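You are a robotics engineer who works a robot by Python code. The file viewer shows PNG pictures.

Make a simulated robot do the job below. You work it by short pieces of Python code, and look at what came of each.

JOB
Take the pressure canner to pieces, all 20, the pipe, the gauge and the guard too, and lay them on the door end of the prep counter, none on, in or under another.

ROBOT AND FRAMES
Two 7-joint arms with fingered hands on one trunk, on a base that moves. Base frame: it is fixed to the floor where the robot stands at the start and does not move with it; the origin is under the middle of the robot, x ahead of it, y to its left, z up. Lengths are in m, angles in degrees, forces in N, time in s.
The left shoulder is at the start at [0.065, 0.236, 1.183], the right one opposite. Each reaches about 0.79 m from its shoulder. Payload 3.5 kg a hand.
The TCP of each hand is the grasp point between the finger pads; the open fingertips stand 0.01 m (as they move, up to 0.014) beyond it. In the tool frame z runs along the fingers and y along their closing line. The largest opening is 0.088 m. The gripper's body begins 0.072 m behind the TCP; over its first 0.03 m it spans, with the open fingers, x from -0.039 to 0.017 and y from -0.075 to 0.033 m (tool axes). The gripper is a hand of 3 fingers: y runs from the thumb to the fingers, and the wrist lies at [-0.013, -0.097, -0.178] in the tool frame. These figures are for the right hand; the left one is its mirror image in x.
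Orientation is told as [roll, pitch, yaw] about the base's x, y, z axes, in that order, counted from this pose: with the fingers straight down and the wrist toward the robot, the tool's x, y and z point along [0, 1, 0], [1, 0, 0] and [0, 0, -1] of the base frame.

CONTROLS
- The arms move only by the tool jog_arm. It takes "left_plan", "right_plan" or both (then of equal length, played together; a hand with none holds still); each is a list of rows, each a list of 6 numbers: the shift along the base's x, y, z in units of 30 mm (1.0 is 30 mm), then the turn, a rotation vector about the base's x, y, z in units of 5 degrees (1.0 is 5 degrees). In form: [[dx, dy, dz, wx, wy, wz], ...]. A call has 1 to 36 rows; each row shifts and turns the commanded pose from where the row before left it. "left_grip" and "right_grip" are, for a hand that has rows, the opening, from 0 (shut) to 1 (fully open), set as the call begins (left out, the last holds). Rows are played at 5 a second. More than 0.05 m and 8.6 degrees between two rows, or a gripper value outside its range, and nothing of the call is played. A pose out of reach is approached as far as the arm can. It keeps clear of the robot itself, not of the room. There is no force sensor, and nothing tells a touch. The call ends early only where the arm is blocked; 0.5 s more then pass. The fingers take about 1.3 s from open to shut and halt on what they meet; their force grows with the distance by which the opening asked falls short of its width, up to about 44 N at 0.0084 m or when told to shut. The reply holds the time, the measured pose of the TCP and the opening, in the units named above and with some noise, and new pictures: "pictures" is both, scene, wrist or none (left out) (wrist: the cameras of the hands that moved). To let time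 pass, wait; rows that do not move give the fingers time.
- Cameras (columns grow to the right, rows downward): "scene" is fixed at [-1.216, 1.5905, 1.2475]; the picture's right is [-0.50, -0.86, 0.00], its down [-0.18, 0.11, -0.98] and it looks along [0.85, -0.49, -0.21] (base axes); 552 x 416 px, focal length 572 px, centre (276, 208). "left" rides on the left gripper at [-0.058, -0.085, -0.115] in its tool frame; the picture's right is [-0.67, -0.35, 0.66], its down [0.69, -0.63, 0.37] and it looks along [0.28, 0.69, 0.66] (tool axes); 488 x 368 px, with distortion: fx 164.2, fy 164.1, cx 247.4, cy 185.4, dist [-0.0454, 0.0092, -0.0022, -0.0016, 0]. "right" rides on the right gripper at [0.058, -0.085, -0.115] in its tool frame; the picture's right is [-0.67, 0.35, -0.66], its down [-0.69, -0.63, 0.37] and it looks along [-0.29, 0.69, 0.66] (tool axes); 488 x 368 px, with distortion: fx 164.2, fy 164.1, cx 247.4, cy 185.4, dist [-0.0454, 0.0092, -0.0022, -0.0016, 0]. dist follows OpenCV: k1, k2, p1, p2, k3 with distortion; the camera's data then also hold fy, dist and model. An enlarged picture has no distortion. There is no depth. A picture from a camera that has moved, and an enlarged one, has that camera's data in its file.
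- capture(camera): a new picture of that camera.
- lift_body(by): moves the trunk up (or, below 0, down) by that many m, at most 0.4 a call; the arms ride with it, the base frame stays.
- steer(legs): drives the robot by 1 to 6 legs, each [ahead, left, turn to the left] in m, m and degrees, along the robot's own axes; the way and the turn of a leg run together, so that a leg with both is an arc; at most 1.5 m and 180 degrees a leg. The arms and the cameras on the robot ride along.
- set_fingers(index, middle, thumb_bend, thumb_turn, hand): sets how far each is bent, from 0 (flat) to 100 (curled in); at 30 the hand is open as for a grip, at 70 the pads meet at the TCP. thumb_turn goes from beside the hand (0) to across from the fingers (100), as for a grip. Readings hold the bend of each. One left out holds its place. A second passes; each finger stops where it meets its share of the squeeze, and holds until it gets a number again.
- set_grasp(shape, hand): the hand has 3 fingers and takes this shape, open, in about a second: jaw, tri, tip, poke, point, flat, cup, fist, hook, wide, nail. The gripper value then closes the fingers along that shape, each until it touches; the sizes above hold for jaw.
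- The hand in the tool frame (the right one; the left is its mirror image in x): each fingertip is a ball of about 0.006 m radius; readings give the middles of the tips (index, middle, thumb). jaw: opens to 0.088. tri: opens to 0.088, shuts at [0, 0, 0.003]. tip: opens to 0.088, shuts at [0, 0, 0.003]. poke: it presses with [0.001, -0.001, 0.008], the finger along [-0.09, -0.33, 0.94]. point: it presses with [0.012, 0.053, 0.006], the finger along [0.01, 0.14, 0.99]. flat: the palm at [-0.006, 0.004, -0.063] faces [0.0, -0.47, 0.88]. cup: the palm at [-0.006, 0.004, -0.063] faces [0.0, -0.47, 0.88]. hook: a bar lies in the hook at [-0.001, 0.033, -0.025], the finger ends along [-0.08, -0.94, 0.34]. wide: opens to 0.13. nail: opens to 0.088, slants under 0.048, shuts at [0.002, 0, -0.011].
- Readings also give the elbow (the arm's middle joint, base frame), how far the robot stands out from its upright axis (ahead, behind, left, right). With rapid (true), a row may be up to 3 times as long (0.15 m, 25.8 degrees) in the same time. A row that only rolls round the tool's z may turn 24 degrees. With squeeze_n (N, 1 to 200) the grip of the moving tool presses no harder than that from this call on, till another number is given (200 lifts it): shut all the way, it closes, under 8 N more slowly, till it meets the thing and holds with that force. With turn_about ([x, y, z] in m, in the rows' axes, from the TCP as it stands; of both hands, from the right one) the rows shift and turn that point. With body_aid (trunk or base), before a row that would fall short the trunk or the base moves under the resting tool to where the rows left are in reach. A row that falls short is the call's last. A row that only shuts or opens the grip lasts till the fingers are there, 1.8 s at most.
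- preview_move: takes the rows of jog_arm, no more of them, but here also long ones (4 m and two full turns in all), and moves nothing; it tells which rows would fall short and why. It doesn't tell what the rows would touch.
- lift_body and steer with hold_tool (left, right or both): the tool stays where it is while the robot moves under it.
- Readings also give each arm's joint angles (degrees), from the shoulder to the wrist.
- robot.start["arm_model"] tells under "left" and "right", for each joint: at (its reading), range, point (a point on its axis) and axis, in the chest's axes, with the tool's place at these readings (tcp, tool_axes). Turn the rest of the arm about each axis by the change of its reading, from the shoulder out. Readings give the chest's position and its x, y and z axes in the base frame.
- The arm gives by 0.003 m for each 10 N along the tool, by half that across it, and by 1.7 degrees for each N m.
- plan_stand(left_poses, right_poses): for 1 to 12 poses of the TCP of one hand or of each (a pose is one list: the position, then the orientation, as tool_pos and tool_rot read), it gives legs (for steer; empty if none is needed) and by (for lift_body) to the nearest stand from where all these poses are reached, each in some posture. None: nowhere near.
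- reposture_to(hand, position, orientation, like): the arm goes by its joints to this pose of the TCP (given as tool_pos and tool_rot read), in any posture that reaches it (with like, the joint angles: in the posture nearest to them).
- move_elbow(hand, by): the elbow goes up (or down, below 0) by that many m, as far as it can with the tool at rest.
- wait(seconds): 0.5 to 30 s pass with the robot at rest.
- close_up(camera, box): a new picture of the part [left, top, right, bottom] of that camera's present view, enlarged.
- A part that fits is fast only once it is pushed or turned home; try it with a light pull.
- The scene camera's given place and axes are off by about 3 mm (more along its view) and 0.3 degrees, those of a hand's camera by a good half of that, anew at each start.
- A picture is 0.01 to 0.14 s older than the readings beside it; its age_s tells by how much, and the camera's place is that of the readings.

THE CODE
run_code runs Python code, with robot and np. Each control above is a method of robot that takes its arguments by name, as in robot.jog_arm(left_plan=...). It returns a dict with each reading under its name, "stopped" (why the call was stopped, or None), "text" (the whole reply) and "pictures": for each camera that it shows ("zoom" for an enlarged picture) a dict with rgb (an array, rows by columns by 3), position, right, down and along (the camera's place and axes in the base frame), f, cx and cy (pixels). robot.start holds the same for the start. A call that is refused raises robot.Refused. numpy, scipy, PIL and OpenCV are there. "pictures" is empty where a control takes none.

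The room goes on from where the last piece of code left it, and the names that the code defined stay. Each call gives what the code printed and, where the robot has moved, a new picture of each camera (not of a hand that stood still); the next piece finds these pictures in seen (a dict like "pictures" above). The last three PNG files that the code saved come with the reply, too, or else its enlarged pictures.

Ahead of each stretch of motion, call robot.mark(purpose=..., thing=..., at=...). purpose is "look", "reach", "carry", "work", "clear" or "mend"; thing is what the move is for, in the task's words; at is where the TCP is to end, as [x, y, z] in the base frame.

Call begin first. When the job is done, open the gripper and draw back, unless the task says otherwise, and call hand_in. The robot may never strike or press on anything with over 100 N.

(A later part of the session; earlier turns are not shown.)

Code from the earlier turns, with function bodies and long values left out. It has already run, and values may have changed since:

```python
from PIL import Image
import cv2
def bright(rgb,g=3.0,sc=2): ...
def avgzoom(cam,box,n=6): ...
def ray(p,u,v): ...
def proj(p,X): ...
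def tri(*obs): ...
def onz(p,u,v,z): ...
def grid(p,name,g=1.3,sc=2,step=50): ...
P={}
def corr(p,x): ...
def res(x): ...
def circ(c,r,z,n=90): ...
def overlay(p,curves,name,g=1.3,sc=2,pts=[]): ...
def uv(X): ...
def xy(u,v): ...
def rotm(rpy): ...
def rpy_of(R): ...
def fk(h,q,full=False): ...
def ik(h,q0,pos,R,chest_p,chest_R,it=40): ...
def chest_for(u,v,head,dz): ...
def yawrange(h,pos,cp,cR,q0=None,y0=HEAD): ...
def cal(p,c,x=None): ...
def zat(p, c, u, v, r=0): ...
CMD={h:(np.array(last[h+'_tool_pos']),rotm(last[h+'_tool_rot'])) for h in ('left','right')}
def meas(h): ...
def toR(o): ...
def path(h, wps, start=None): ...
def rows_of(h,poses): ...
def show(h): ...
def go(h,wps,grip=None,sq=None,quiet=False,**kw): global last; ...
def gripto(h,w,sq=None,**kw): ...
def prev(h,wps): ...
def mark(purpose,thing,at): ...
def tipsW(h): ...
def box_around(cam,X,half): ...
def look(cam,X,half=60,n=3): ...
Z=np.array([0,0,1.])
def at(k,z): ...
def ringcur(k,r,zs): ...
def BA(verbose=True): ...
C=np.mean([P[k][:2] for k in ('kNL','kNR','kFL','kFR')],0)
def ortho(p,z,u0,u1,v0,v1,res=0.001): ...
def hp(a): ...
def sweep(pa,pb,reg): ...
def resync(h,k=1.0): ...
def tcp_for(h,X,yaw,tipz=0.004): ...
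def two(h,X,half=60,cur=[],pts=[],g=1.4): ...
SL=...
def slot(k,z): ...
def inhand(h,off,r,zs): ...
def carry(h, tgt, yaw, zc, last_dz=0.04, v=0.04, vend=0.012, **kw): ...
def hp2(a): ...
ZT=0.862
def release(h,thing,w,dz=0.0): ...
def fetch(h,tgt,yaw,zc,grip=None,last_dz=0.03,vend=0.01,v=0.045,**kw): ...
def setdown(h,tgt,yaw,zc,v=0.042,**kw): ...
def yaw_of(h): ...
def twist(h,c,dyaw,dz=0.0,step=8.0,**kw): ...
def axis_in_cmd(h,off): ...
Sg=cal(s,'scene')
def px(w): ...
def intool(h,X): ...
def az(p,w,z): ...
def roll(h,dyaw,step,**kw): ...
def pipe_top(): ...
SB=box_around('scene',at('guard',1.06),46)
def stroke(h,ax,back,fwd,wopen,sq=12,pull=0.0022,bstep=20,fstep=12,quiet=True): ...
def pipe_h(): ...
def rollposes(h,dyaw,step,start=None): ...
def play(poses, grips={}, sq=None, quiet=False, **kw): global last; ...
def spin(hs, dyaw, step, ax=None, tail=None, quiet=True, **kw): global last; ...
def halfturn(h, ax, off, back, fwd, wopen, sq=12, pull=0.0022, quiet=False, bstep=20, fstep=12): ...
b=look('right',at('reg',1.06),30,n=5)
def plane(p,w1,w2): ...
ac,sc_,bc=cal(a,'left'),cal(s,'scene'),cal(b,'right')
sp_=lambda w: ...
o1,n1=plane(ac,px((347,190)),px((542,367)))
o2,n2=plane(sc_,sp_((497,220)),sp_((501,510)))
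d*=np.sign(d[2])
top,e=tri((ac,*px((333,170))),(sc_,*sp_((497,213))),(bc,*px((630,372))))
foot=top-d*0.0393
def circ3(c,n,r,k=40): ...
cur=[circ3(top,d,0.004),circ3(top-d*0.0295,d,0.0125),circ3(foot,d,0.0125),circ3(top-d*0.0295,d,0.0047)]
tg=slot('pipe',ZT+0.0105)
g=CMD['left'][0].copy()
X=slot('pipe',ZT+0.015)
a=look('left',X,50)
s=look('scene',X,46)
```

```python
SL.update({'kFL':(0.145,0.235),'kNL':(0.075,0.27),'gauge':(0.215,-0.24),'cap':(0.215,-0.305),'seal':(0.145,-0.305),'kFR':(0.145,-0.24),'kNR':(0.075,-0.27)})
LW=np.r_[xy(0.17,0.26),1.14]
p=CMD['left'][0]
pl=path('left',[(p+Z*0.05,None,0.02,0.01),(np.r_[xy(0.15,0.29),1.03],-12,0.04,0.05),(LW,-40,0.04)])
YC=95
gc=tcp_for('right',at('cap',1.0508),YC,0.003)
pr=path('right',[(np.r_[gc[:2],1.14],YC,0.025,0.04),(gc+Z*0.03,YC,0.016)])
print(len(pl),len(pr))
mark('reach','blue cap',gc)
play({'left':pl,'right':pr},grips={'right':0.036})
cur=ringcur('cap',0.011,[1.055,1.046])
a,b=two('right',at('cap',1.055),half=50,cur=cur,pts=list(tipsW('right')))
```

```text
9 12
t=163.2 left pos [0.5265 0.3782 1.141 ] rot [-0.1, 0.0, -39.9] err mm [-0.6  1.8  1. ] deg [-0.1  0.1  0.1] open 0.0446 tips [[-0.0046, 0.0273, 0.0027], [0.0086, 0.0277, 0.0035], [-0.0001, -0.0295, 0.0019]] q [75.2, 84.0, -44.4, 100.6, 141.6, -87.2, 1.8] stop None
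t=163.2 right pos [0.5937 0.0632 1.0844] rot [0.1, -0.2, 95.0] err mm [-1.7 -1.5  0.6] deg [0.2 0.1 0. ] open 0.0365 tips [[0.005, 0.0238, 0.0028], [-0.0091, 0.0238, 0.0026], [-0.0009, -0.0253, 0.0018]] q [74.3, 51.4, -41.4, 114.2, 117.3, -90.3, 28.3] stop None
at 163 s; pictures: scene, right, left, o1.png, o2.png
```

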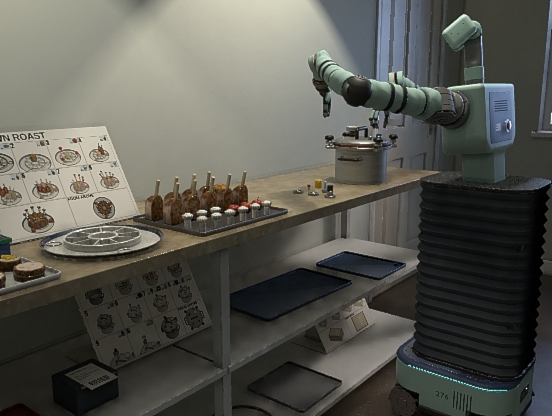

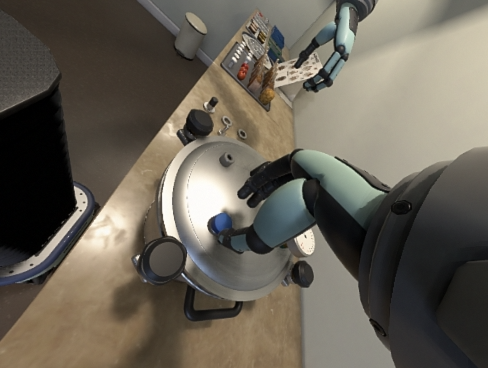

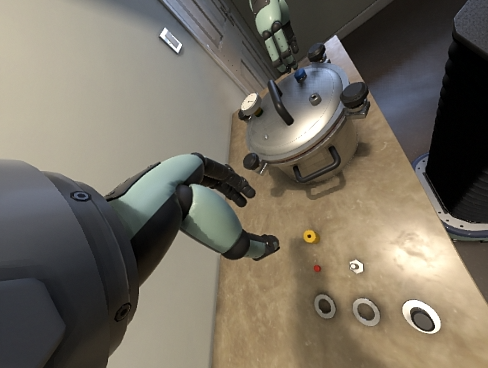

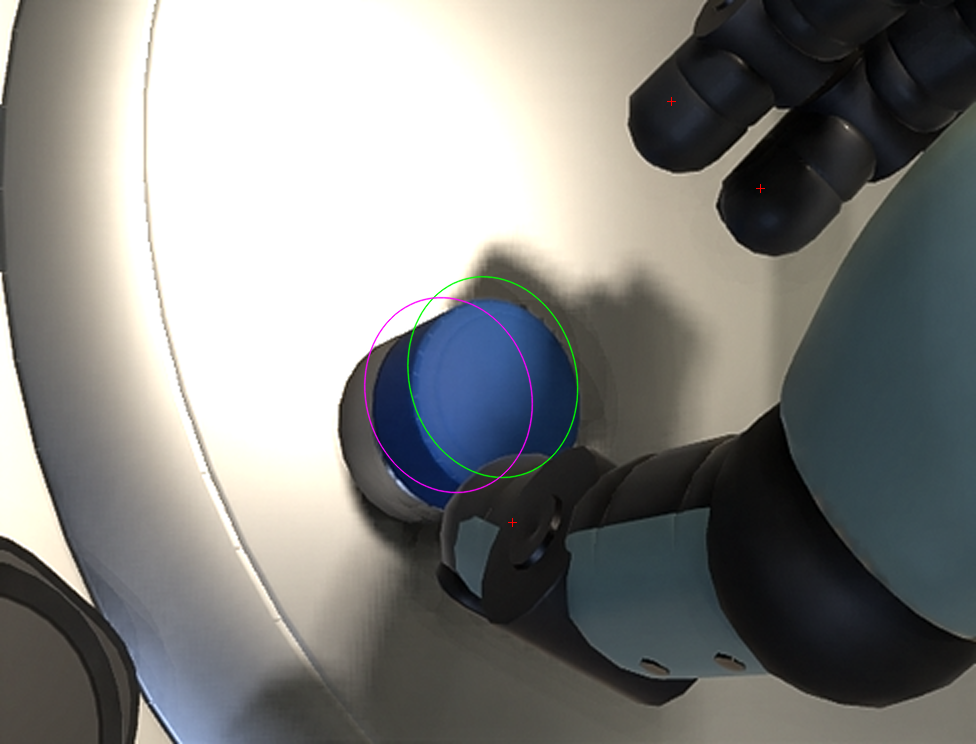

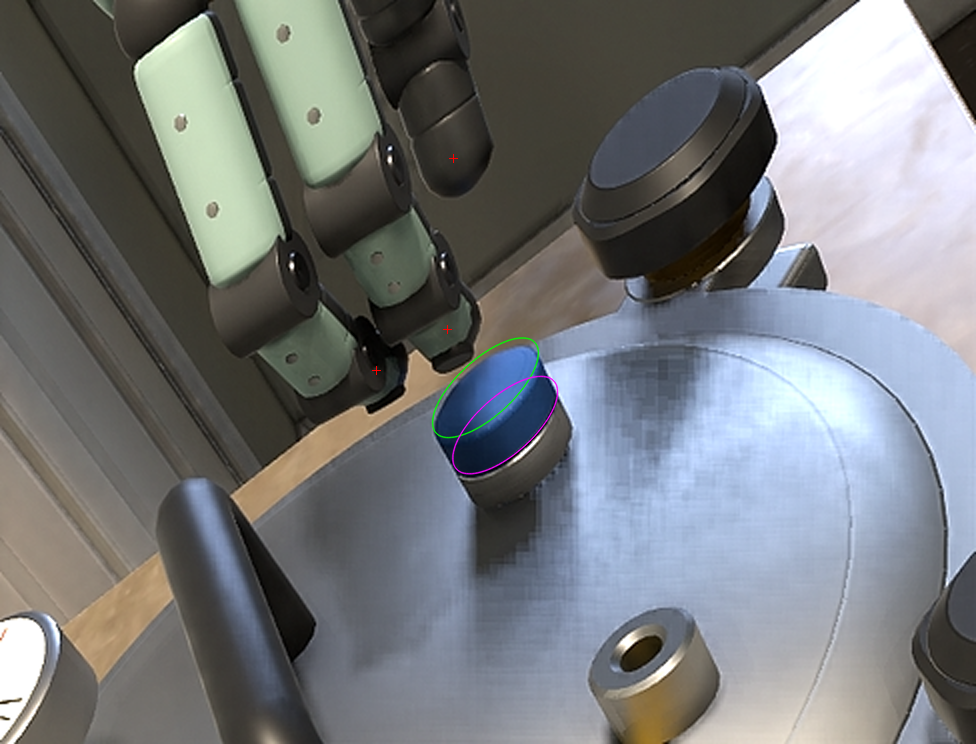

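```python
CMD['right']=(CMD['right'][0]+[-0.001,-0.001,0.0],CMD['right'][1])
go('right',[(gc+Z*0.008,None,0.012,0.002),(gc,None,0.005)])
gripto('right',0.0,sq=10)
gz=meas('right')[0][2]
mark('work','blue cap',gc+Z*0.03)
go('right',[(gc+Z*0.004,None,0.002)])
a,b=two('right',at('cap',1.055),half=45,cur=cur)
```

```text
t=164.5 right pos [0.5971 0.0637 1.0527] rot [0.2, -0.2, 95.0] err mm [ 1.7 -1.  -1.1] deg [0.2 0.2 0. ] open 0.0365 tips [[0.005, 0.0238, 0.0028], [-0.0091, 0.0238, 0.0026], [-0.0009, -0.0253, 0.0018]] q [70.4, 50.2, -42.4, 114.7, 112.6, -88.2, 26.2] stop None
t=166.0 right pos [0.5968 0.0634 1.0526] rot [0.1, -0.2, 95.0] err mm [ 1.4 -1.3 -1.2] deg [0.2 0.1 0. ] open 0.0177 tips [[0.0048, 0.0117, 0.0031], [-0.0088, 0.0139, 0.0024], [-0.0002, -0.015, 0.0016]] q [70.3, 50.2, -42.4, 114.8, 112.6, -88.2, 26.3] stop None
t=166.9 right pos [0.5954 0.0644 1.0571] rot [0.1, -0.1, 95.0] err mm [ 0.  -0.3 -0.7] deg [0.1 0.1 0. ] open 0.0167 tips [[0.0048, 0.0117, 0.0031], [-0.0102, 0.0136, 0.0034], [0.0012, -0.0134, 0.0019]] q [70.7, 50.3, -42.4, 114.7, 113.0, -88.3, 26.4] stop None
at 167 s; pictures: scene, right, o1.png, o2.png
```

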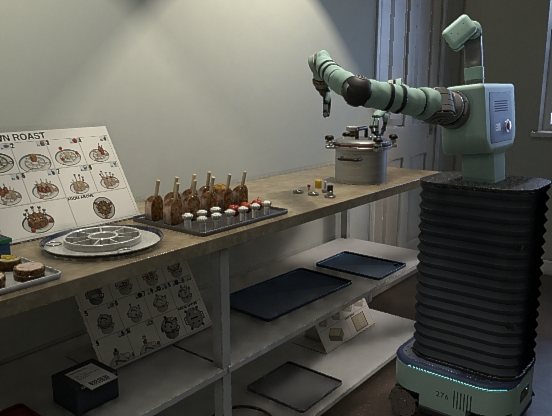

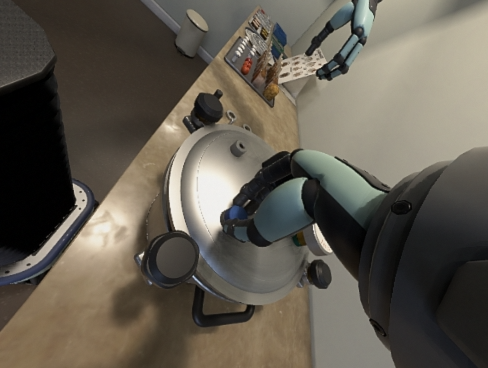

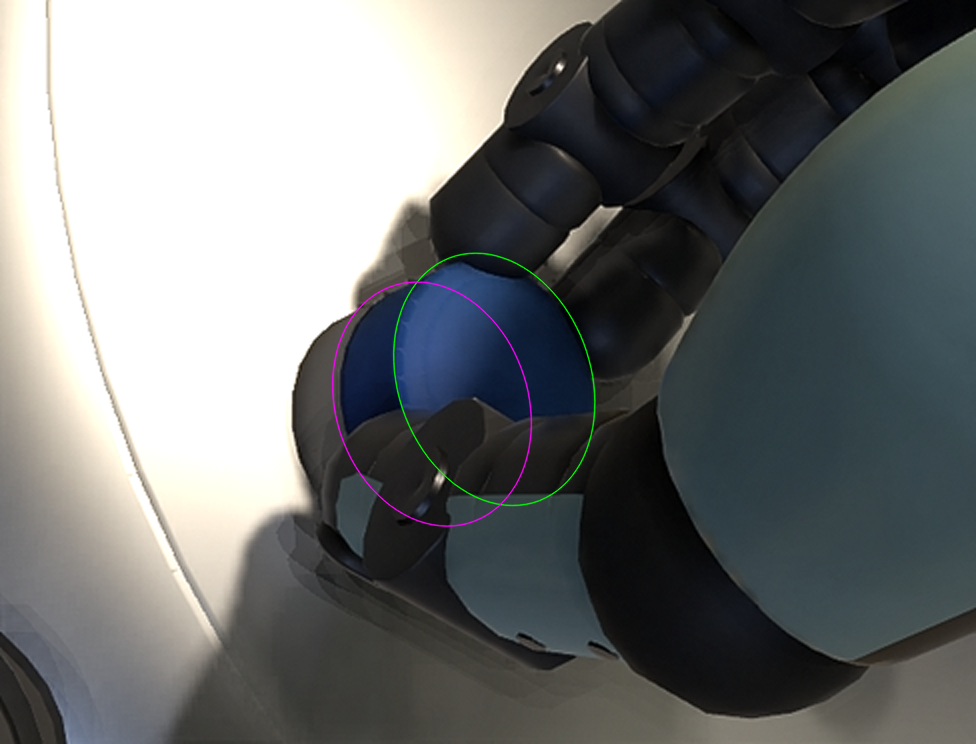

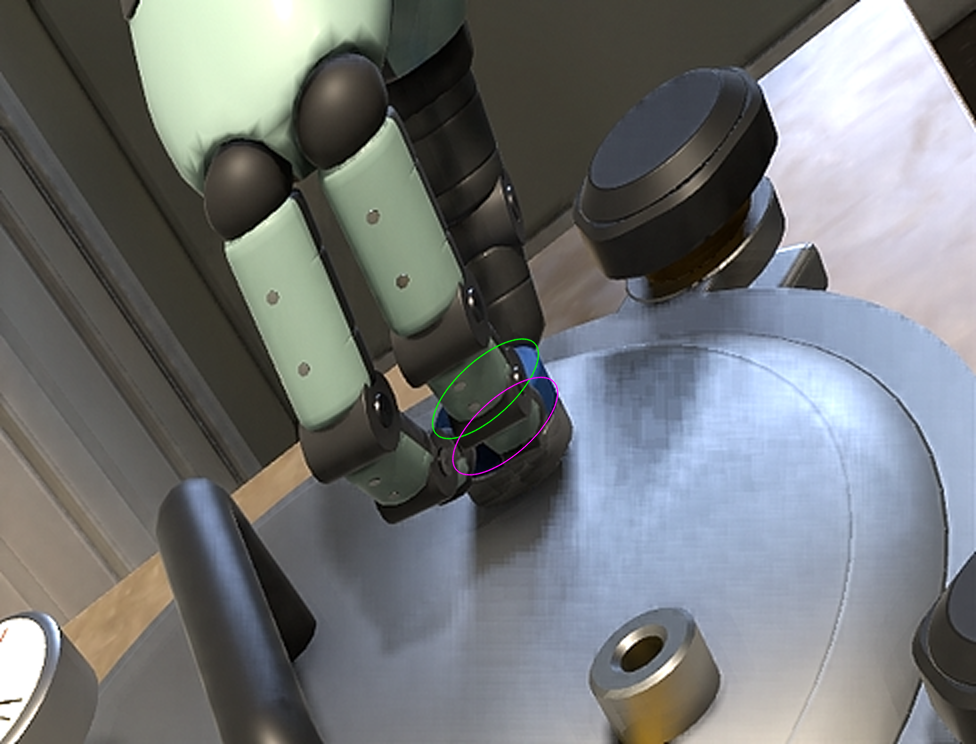

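```python
s=avgzoom('scene',SB,5)
def crop(p,box,name,g=2.0,sc=8,pts=[],cam='scene'):
    a=bright(p['rgb'][box[1]:box[3],box[0]:box[2]],g,sc).copy()
    for X in pts:
        w=(proj(cal(p,cam),X)[0]-box[:2]+0.5)*sc-0.5;cv2.drawMarker(a,(int(w[0]),int(w[1])),(255,0,0),cv2.MARKER_CROSS,14,1)
    Image.fromarray(a).save(name)
crop(s,np.array([270,160,400,260]),'o1.png',pts=list(tipsW('right')));print(tipsW('right'))
```

```text
[[0.5896 0.0756 1.054 ]
 [0.6044 0.0788 1.0537]
 [0.5954 0.0509 1.0552]]
at 167 s; pictures: o1.png
```

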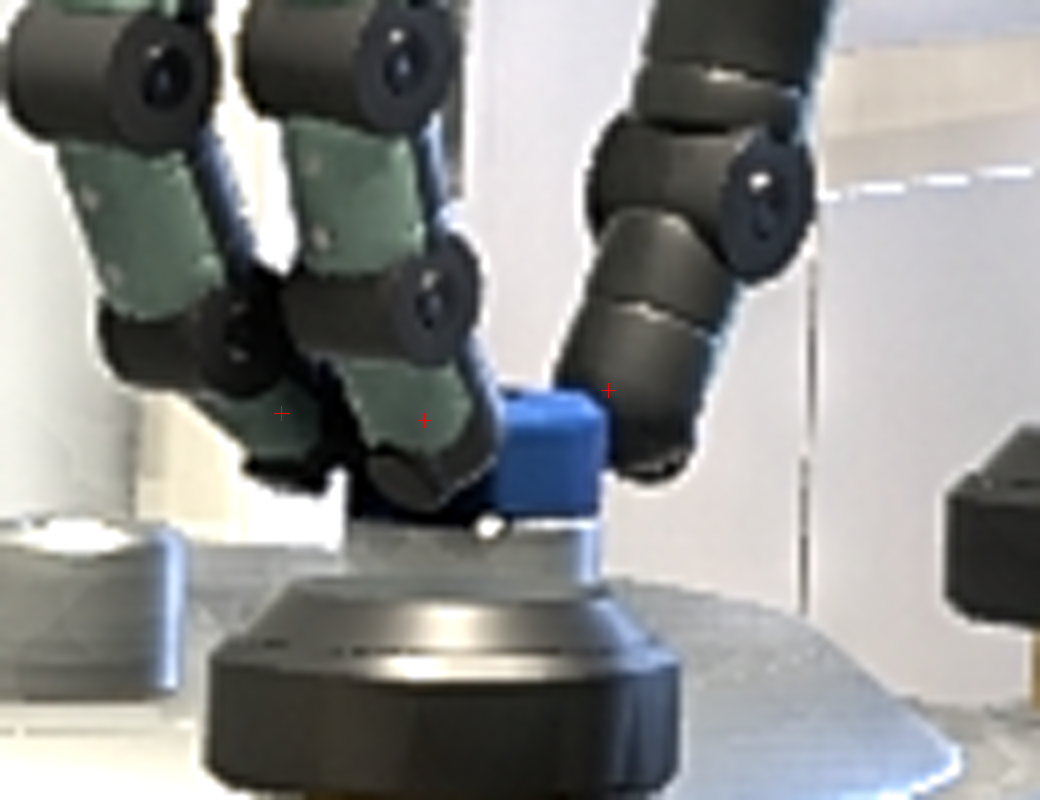

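```python
mark('mend','blue cap',gc)
gripto('right',0.028,quiet=True)
gc2=gc+np.array([0.0003,-0.0008,-0.0015])
go('right',[(gc2,None,0.004)],quiet=True)
gripto('right',0.0,sq=22)
gz=meas('right')[0][2]
s=avgzoom('scene',SB,4);crop(s,np.array([270,160,400,260]),'o1.png',pts=list(tipsW('right')))
mark('work','blue cap',gc+Z*0.03)
go('right',[(gc2+Z*0.006,None,0.0015)])
s=avgzoom('scene',SB,4);crop(s,np.array([270,160,400,260]),'o2.png',pts=list(tipsW('right')))
```

```text
t=170.1 right pos [0.5962 0.0662 1.0526] rot [0.1, -0.2, 95.0] err mm [0.5 2.3 0.3] deg [0.2 0.1 0. ] open 0.0197 tips [[0.0042, 0.0132, 0.003], [-0.0092, 0.014, 0.0029], [-0.0005, -0.0182, 0.0016]] q [70.2, 50.3, -42.5, 114.9, 112.4, -88.0, 26.2] stop None
t=171.4 right pos [0.5966 0.0653 1.0577] rot [0.2, -0.1, 95.0] err mm [ 0.9  1.4 -0.6] deg [0.1 0.2 0. ] open 0.0148 tips [[0.005, 0.0105, 0.0016], [-0.009, 0.0128, 0.0027], [0.0006, -0.0144, 0.002]] q [71.0, 50.3, -42.4, 114.3, 113.3, -88.3, 26.3] stop None
at 171 s; pictures: scene, o1.png, o2.png
```

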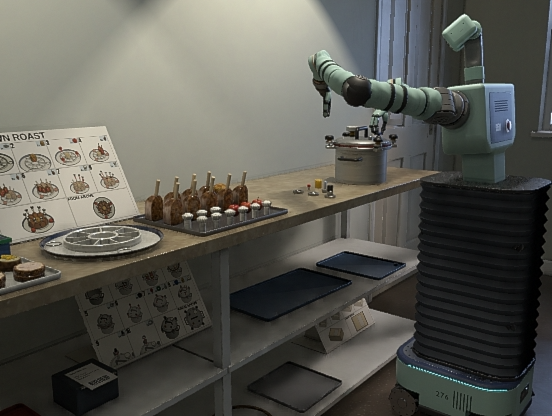

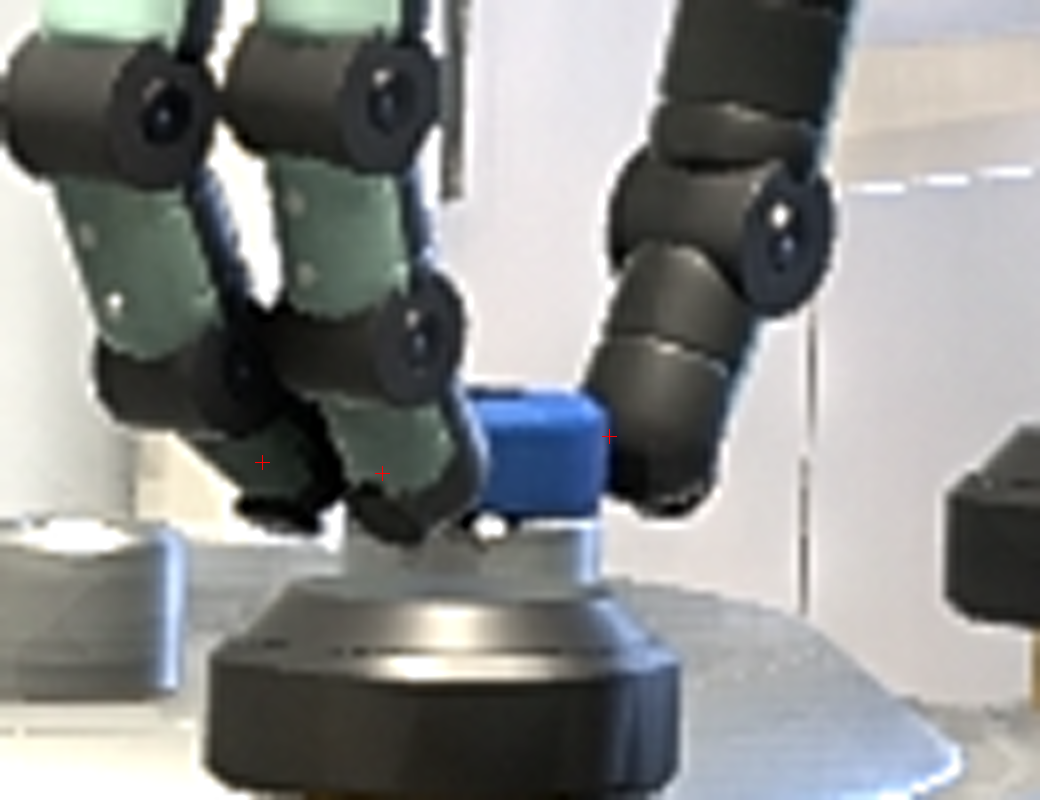

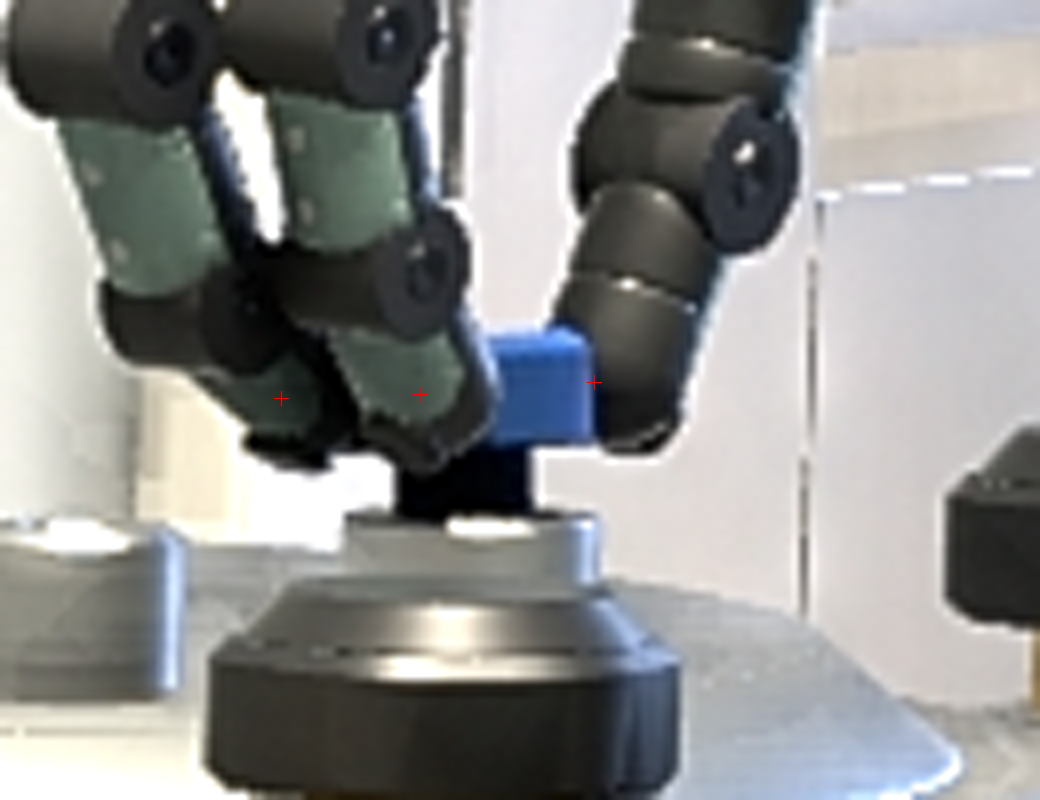

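```python
mark('carry','blue cap',slot('cap',ZT+0.015))
go('right',[(gc2+Z*0.016,None,0.005,0.003),(gc2+Z*0.04,None,0.012)],sq=10)
s=avgzoom('scene',SB,4);crop(s,np.array([270,130,400,230]),'o2.png',pts=list(tipsW('right')))
```

```text
t=172.5 right pos [0.5978 0.0641 1.0926] rot [0.1, -0.1, 95.0] err mm [2.1 0.2 0.3] deg [0.1 0.1 0. ] open 0.0157 tips [[0.0046, 0.0124, 0.0032], [-0.0103, 0.0129, 0.004], [0.0004, -0.0153, 0.0019]] q [75.8, 51.9, -41.9, 113.2, 118.5, -90.2, 27.8] stop None
at 173 s; pictures: scene, right, o2.png
```

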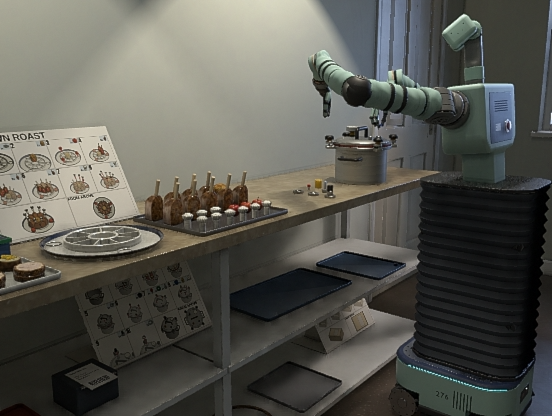

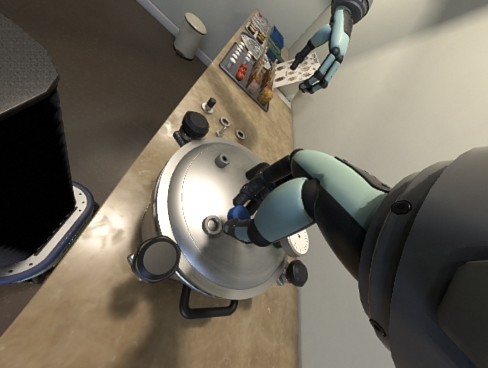

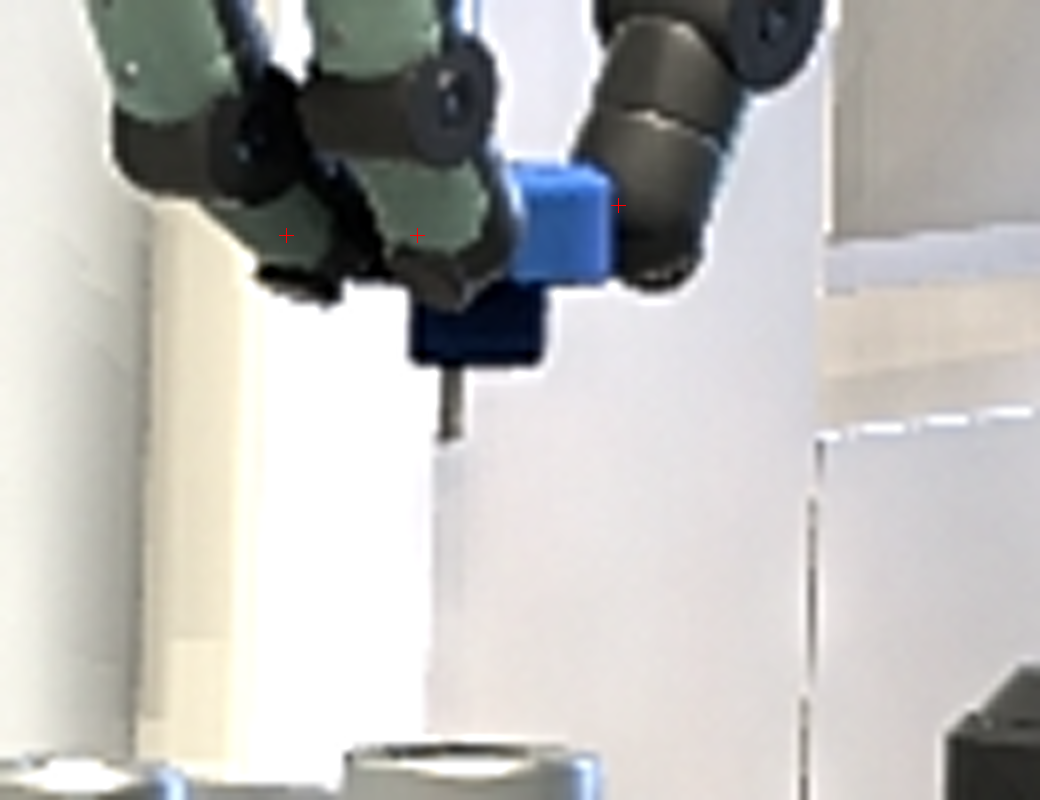

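```python
def zcrop(p,box,c,w,r=0,sc=8):
    q=(np.array(w)+0.5)/sc-0.5+box[:2];return zat(cal(p,'scene'),c,q[0]*2+0.5,q[1]*2+0.5,r)
hb=CMD['right'][0][2]-zcrop(s,np.array([270,130]),P['cap'],(478,366),0.005);print(hb)
YRP=55
setdown('right',slot('cap',ZT+hb-0.0004),YRP,1.10)
X=slot('cap',ZT+0.01)
a=look('right',X,50);overlay(cal(a,'right'),[],'o1.png',g=1.6)
s=look('scene',X,46);overlay(cal(s,'scene'),[],'o2.png',g=1.6)
```

```text
0.01409999999999978
t=176.2 right pos [ 0.7789 -0.1342  0.8762] rot [0.2, 0.1, 54.9] err mm [ 1.8 -1.9  0.5] deg [ 0.   0.2 -0.1] open 0.0161 tips [[0.0053, 0.0118, 0.002], [-0.0103, 0.0129, 0.004], [0.0004, -0.0153, 0.0019]] q [36.7, 63.8, -32.8, 95.9, 89.1, -62.4, 11.8] stop None
at 176 s; pictures: scene, right, o1.png, o2.png
```

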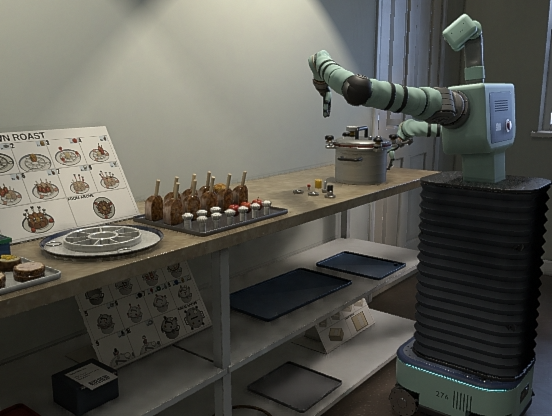

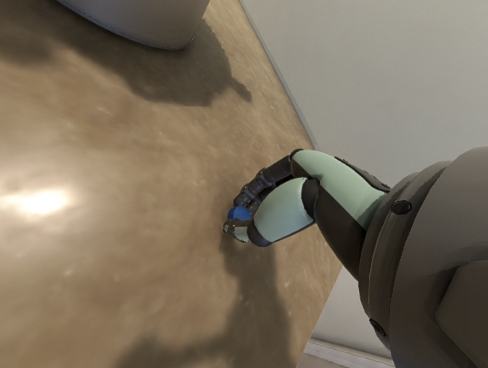

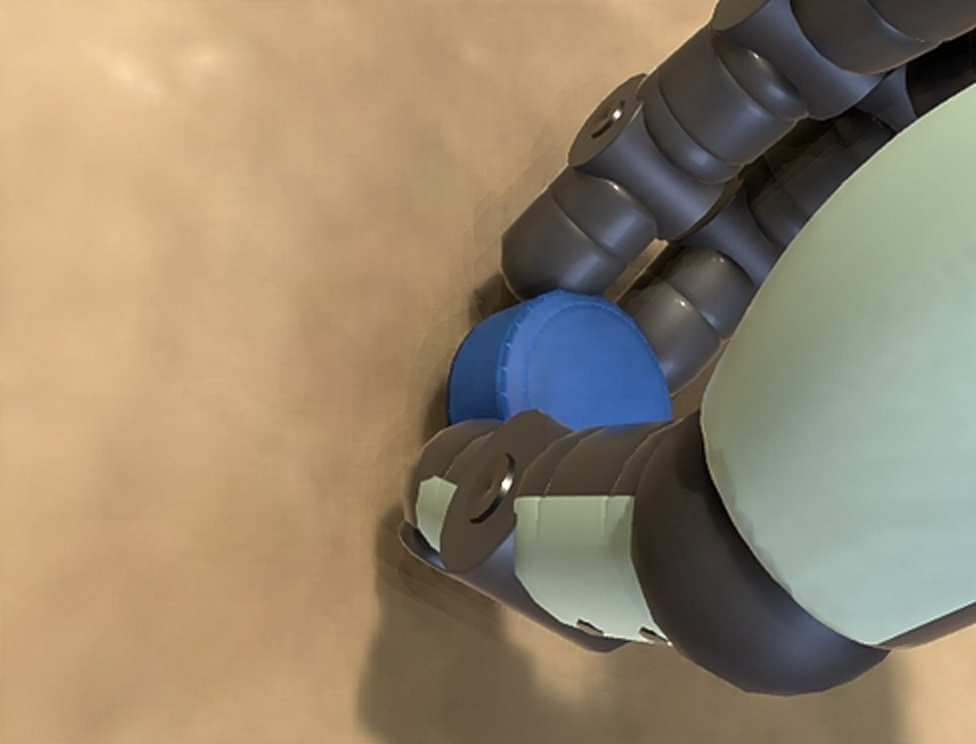

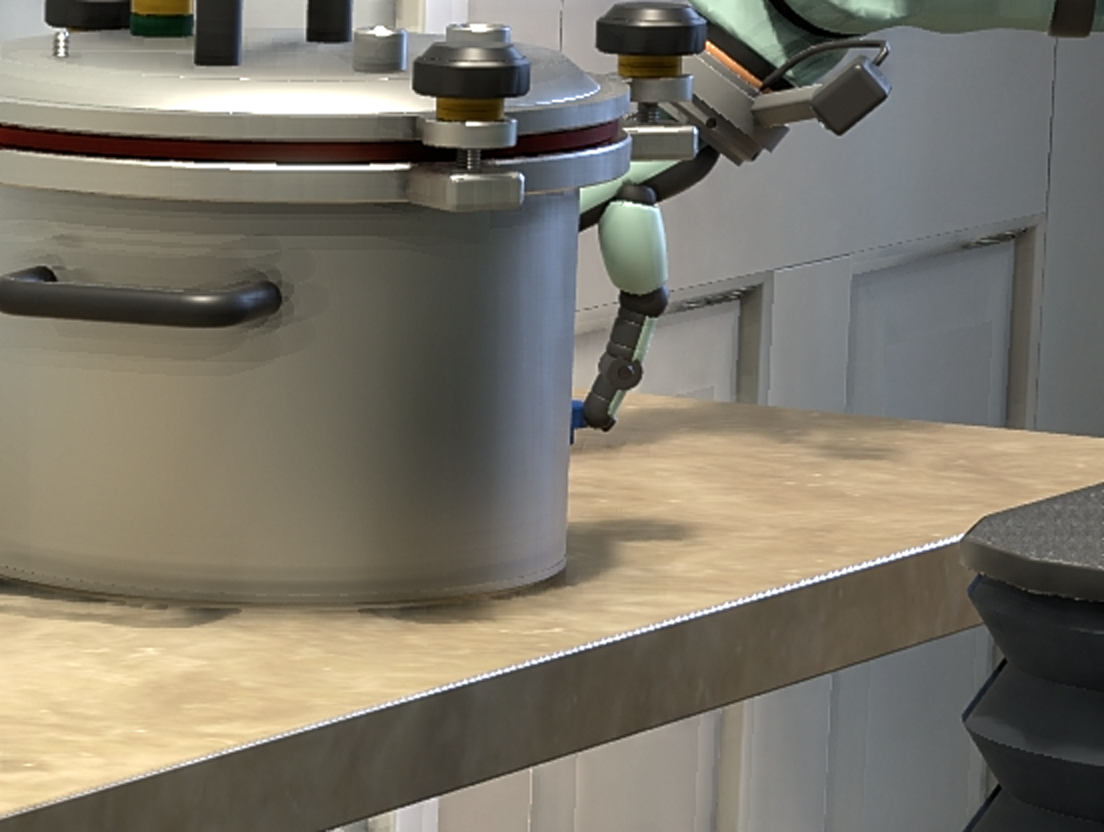

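```python
release('right','blue cap',0.04)
a=look('right',X,50);overlay(cal(a,'right'),[],'o3.png',g=1.6)
YS=-25
gg=tcp_for('right',at('gauge',1.069),YS,0.003)
p=CMD['right'][0]
w=[(p+Z*0.03,None,0.02,0.01),(np.r_[p[:2],1.125],45,0.045,0.10),(np.r_[gg[:2],1.125],YS,0.04,0.02),(gg+Z*0.028,YS,0.014)]
ps=path('right',w);print(len(ps))
print(robot.preview_move(right_plan=rows_of('right',ps)+[[0,0,-0.028/0.03,0,0,0]]+[[0,0,0,0,0,4]]*9)['text'])
```

```text
t=177.9 right pos [ 0.7791 -0.1323  0.8763] rot [0.2, 0.1, 54.9] err mm [2.  0.  0.6] deg [ 0.   0.2 -0.1] open 0.0386 tips [[0.0048, 0.026, 0.0038], [-0.0098, 0.0257, 0.0036], [0.0003, -0.0259, 0.002]] q [36.7, 63.7, -32.9, 95.9, 89.0, -62.4, 11.9] stop None
17
every row is in reach
right fingertips at the last pose, as now bent (base frame): [[0.673, 0.133, 1.068], [0.68, 0.146, 1.069], [0.723, 0.115, 1.07]]
at 178 s; pictures: scene, right, o3.png
```

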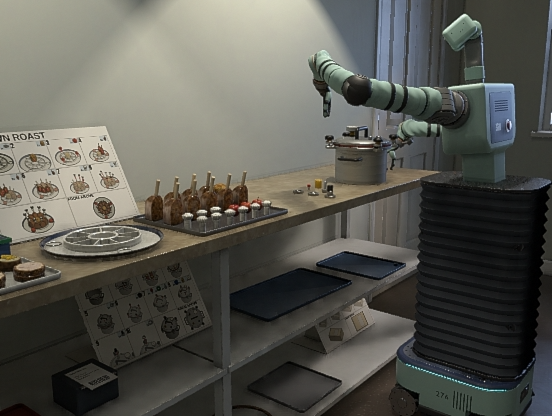

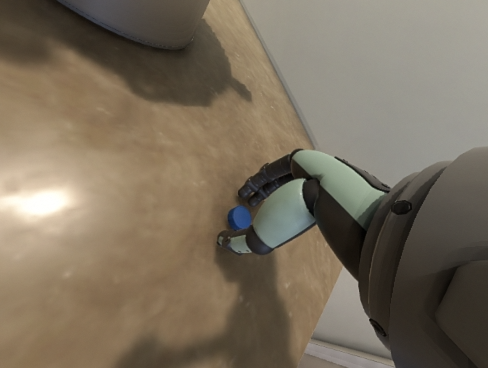

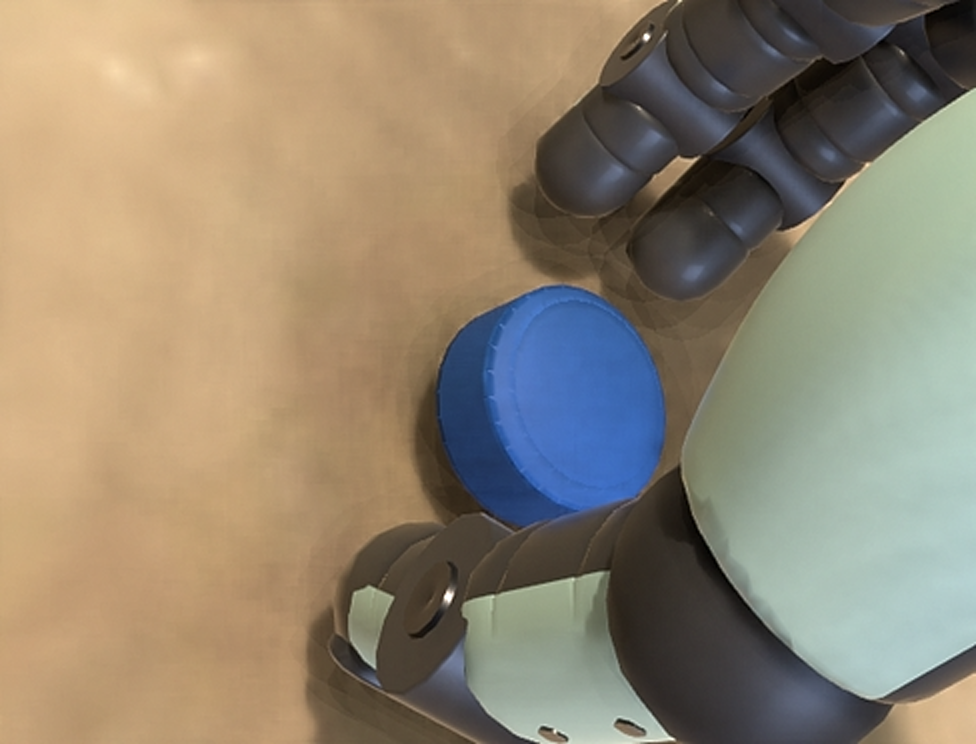

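```python
CMD['right']=(CMD['right'][0]+[0.0012,-0.0003,0.0],CMD['right'][1])
w[0]=(CMD['right'][0]+Z*0.03,None,0.02,0.01);w[1]=(np.r_[CMD['right'][0][:2],1.125],45,0.045,0.10)
mark('reach','gauge',gg)
go('right',w,grip=0.058)
cur=ringcur('gauge',0.0235,[1.079,1.0616])
a,b=two('right',at('gauge',1.085),half=60,cur=cur,pts=list(tipsW('right')))
```

```text
t=182.4 right pos [0.697  0.1277 1.0984] rot [-0.1, 0.2, -25.0] err mm [-1.3  2.6 -1.6] deg [-0.   0.2  0. ] open 0.058 tips [[0.0049, 0.0335, 0.0035], [-0.0092, 0.0356, 0.0033], [-0.0006, -0.0352, 0.003]] q [113.5, 29.8, -83.9, 79.2, 123.9, -129.4, 161.4] stop None
at 182 s; pictures: scene, right, o1.png, o2.png
```

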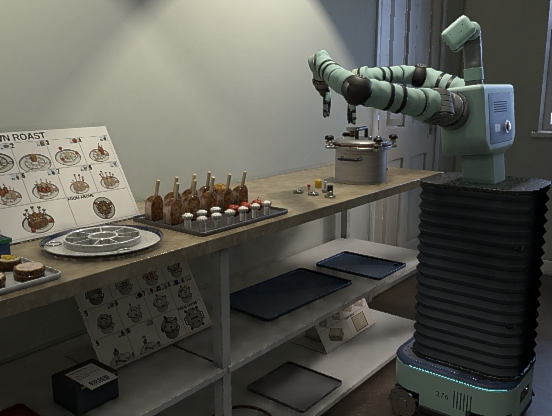

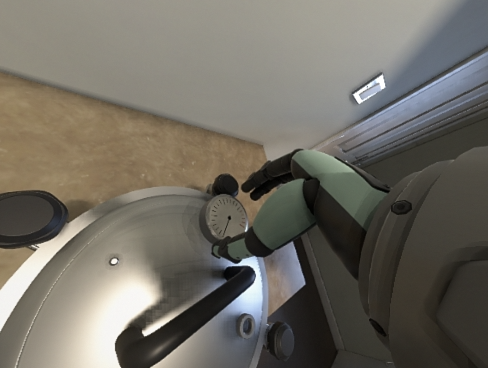

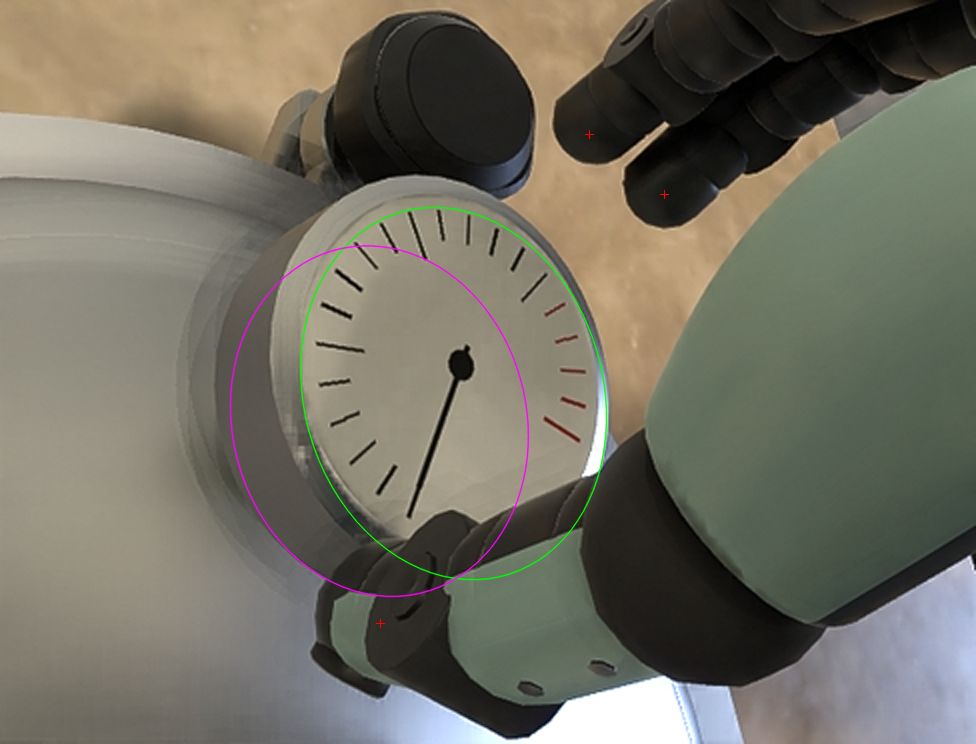

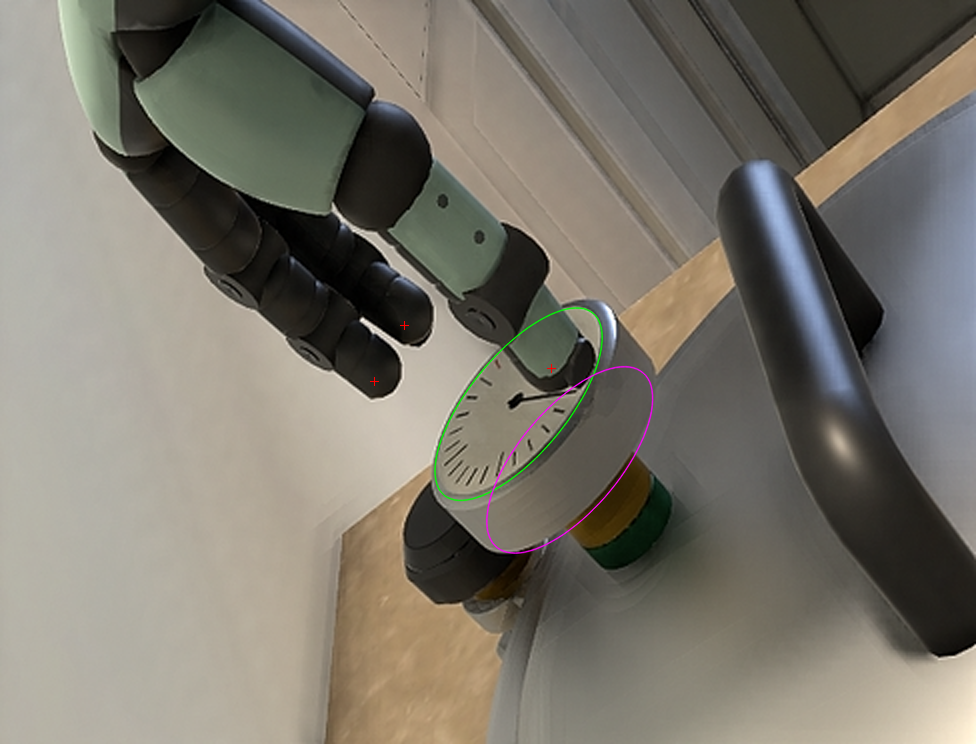

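```python
X1=onz(cal(a,'right'),*px((461-4,364+4)),1.079);X2,e=tri((cal(a,'right'),*px((457,368))),(cal(b,'left'),*px((516,402))))
print(X1,X2,e,intool('right',X1),intool('right',X2),P['gauge'],CMD['right'][0])
Xk=onz(cal(a,'right'),*px((463-4,96+4)),1.051);print('kFR',Xk,P['kFR'],2*C-P['kNL'][:2])
```

```text
[0.6991 0.1249 1.079 ] [0.6988 0.1231 1.0782] [0.0013, 0.0013] [-0.0017  0.0031  0.0194] [-0.0034  0.0037  0.0202] [0.6974 0.1233 1.0793] [0.6983 0.1251 1.1   ]
kFR [0.7563 0.111  1.051 ] [0.7536 0.107  1.0545] [0.754  0.1076]
at 182 s; pictures: none, as the robot has not moved
```

```python
axg=np.array([0.6992,0.1227,1.0718]);offg=np.array([-0.0015,0.0])
g=axg-CMD['right'][1]@np.r_[offg,0]
go('right',[(g+Z*0.016,None,0.010,0.002),(g,None,0.008)],grip=0.061)
def gauge_h(name='o1.png'):
    s=avgzoom('scene',SB,3)
    Image.fromarray(np.hstack([bright(Sg['rgb'][150:240,125:215],1.8,6),bright(s['rgb'][150:240,125:215],1.8,6)])).save(name)
    return s
mark('work','gauge',axg)
halfturn('right',axg,offg,0,176,0.061,sq=12,pull=0.0025)
s=gauge_h()
a=look('right',at('gauge',1.075),60);overlay(cal(a,'right'),cur,'o2.png',g=1.5)
```

```text
t=184.3 right pos [0.6995 0.1252 1.0701] rot [-0.2, 0.2, -25.0] err mm [-0.3  1.1 -1.7] deg [-0.1  0.3  0. ] open 0.0613 tips [[0.0051, 0.0359, 0.0039], [-0.0094, 0.0364, 0.0033], [-0.0003, -0.0371, 0.0033]] q [110.6, 29.6, -84.7, 80.6, 120.2, -126.9, 161.6] stop None
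t=185.4 right pos [0.6998 0.125  1.0701] rot [-0.2, 0.2, -25.0] err mm [-0.   0.9 -1.7] deg [-0.1  0.3  0. ] open 0.05 tips [[0.0052, 0.0286, 0.0044], [-0.0101, 0.0297, 0.0037], [0.0004, -0.0319, 0.0035]] q [110.6, 29.6, -84.7, 80.6, 120.2, -126.9, 161.6] stop None
t=189.1 right pos [0.6987 0.1191 1.0721] rot [0.0, -0.1, 151.2] err mm [ 0.2 -2.3 -2.2] deg [0.  0.1 0.2] open 0.0429 tips [[0.0072, 0.0274, 0.0022], [-0.0078, 0.0304, 0.0044], [-0.001, -0.0272, 0.0023]] q [92.3, 21.9, -43.6, 40.1, 155.7, -137.1, -34.6] stop None
at 189 s; pictures: scene, right, o1.png, o2.png
```

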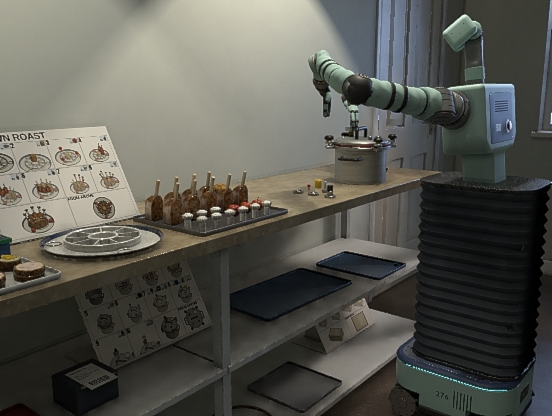

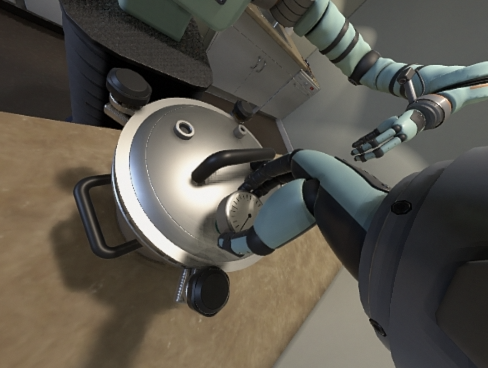

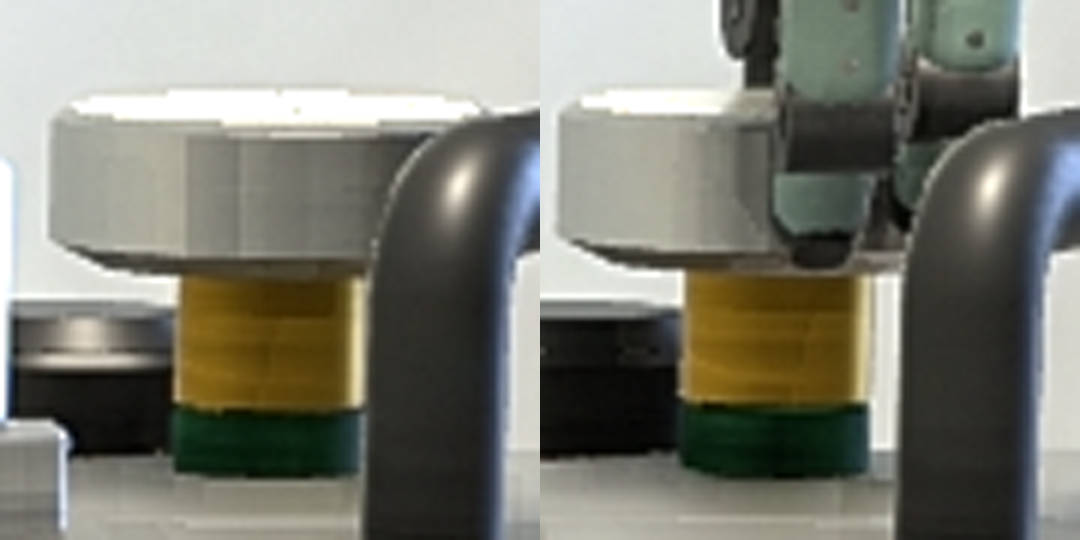

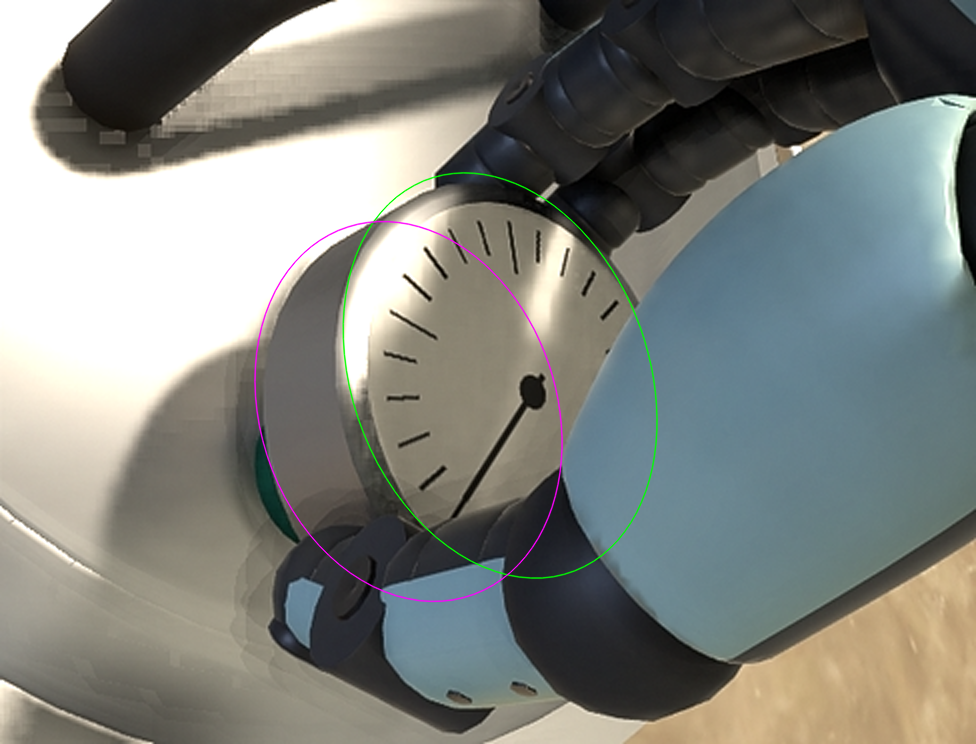

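```python
gripto('right',0.063)
GB=[180,160,300,250]
ga=avgzoom('right',GB,3);pa=meas('right');ca=CMD['right']
overlay(cal(ga,'right'),[],'o1.png',g=1.4,pts=list(tipsW('right')))
print('gauge now',onz(cal(ga,'right'),*px((488,372)),1.0795))
s=avgzoom('scene',SB,4);Image.fromarray(np.vstack([bright(Sg['rgb'][150:330],1.6,2),bright(s['rgb'][150:330],1.6,2)])).save('o2.png')
```

```text
t=191.1 right pos [0.6968 0.1212 1.0736] rot [0.3, 0.1, 151.0] err mm [-1.7 -0.2 -0.7] deg [-0.3  0.1 -0. ] open 0.0638 tips [[0.005, 0.0381, 0.0037], [-0.0089, 0.0381, 0.0031], [0.0007, -0.038, 0.0031]] q [92.3, 22.0, -43.7, 41.0, 155.6, -136.7, -34.0] stop None
gauge now [0.6917 0.117  1.0795]
at 191 s; pictures: scene, right, o1.png, o2.png
```

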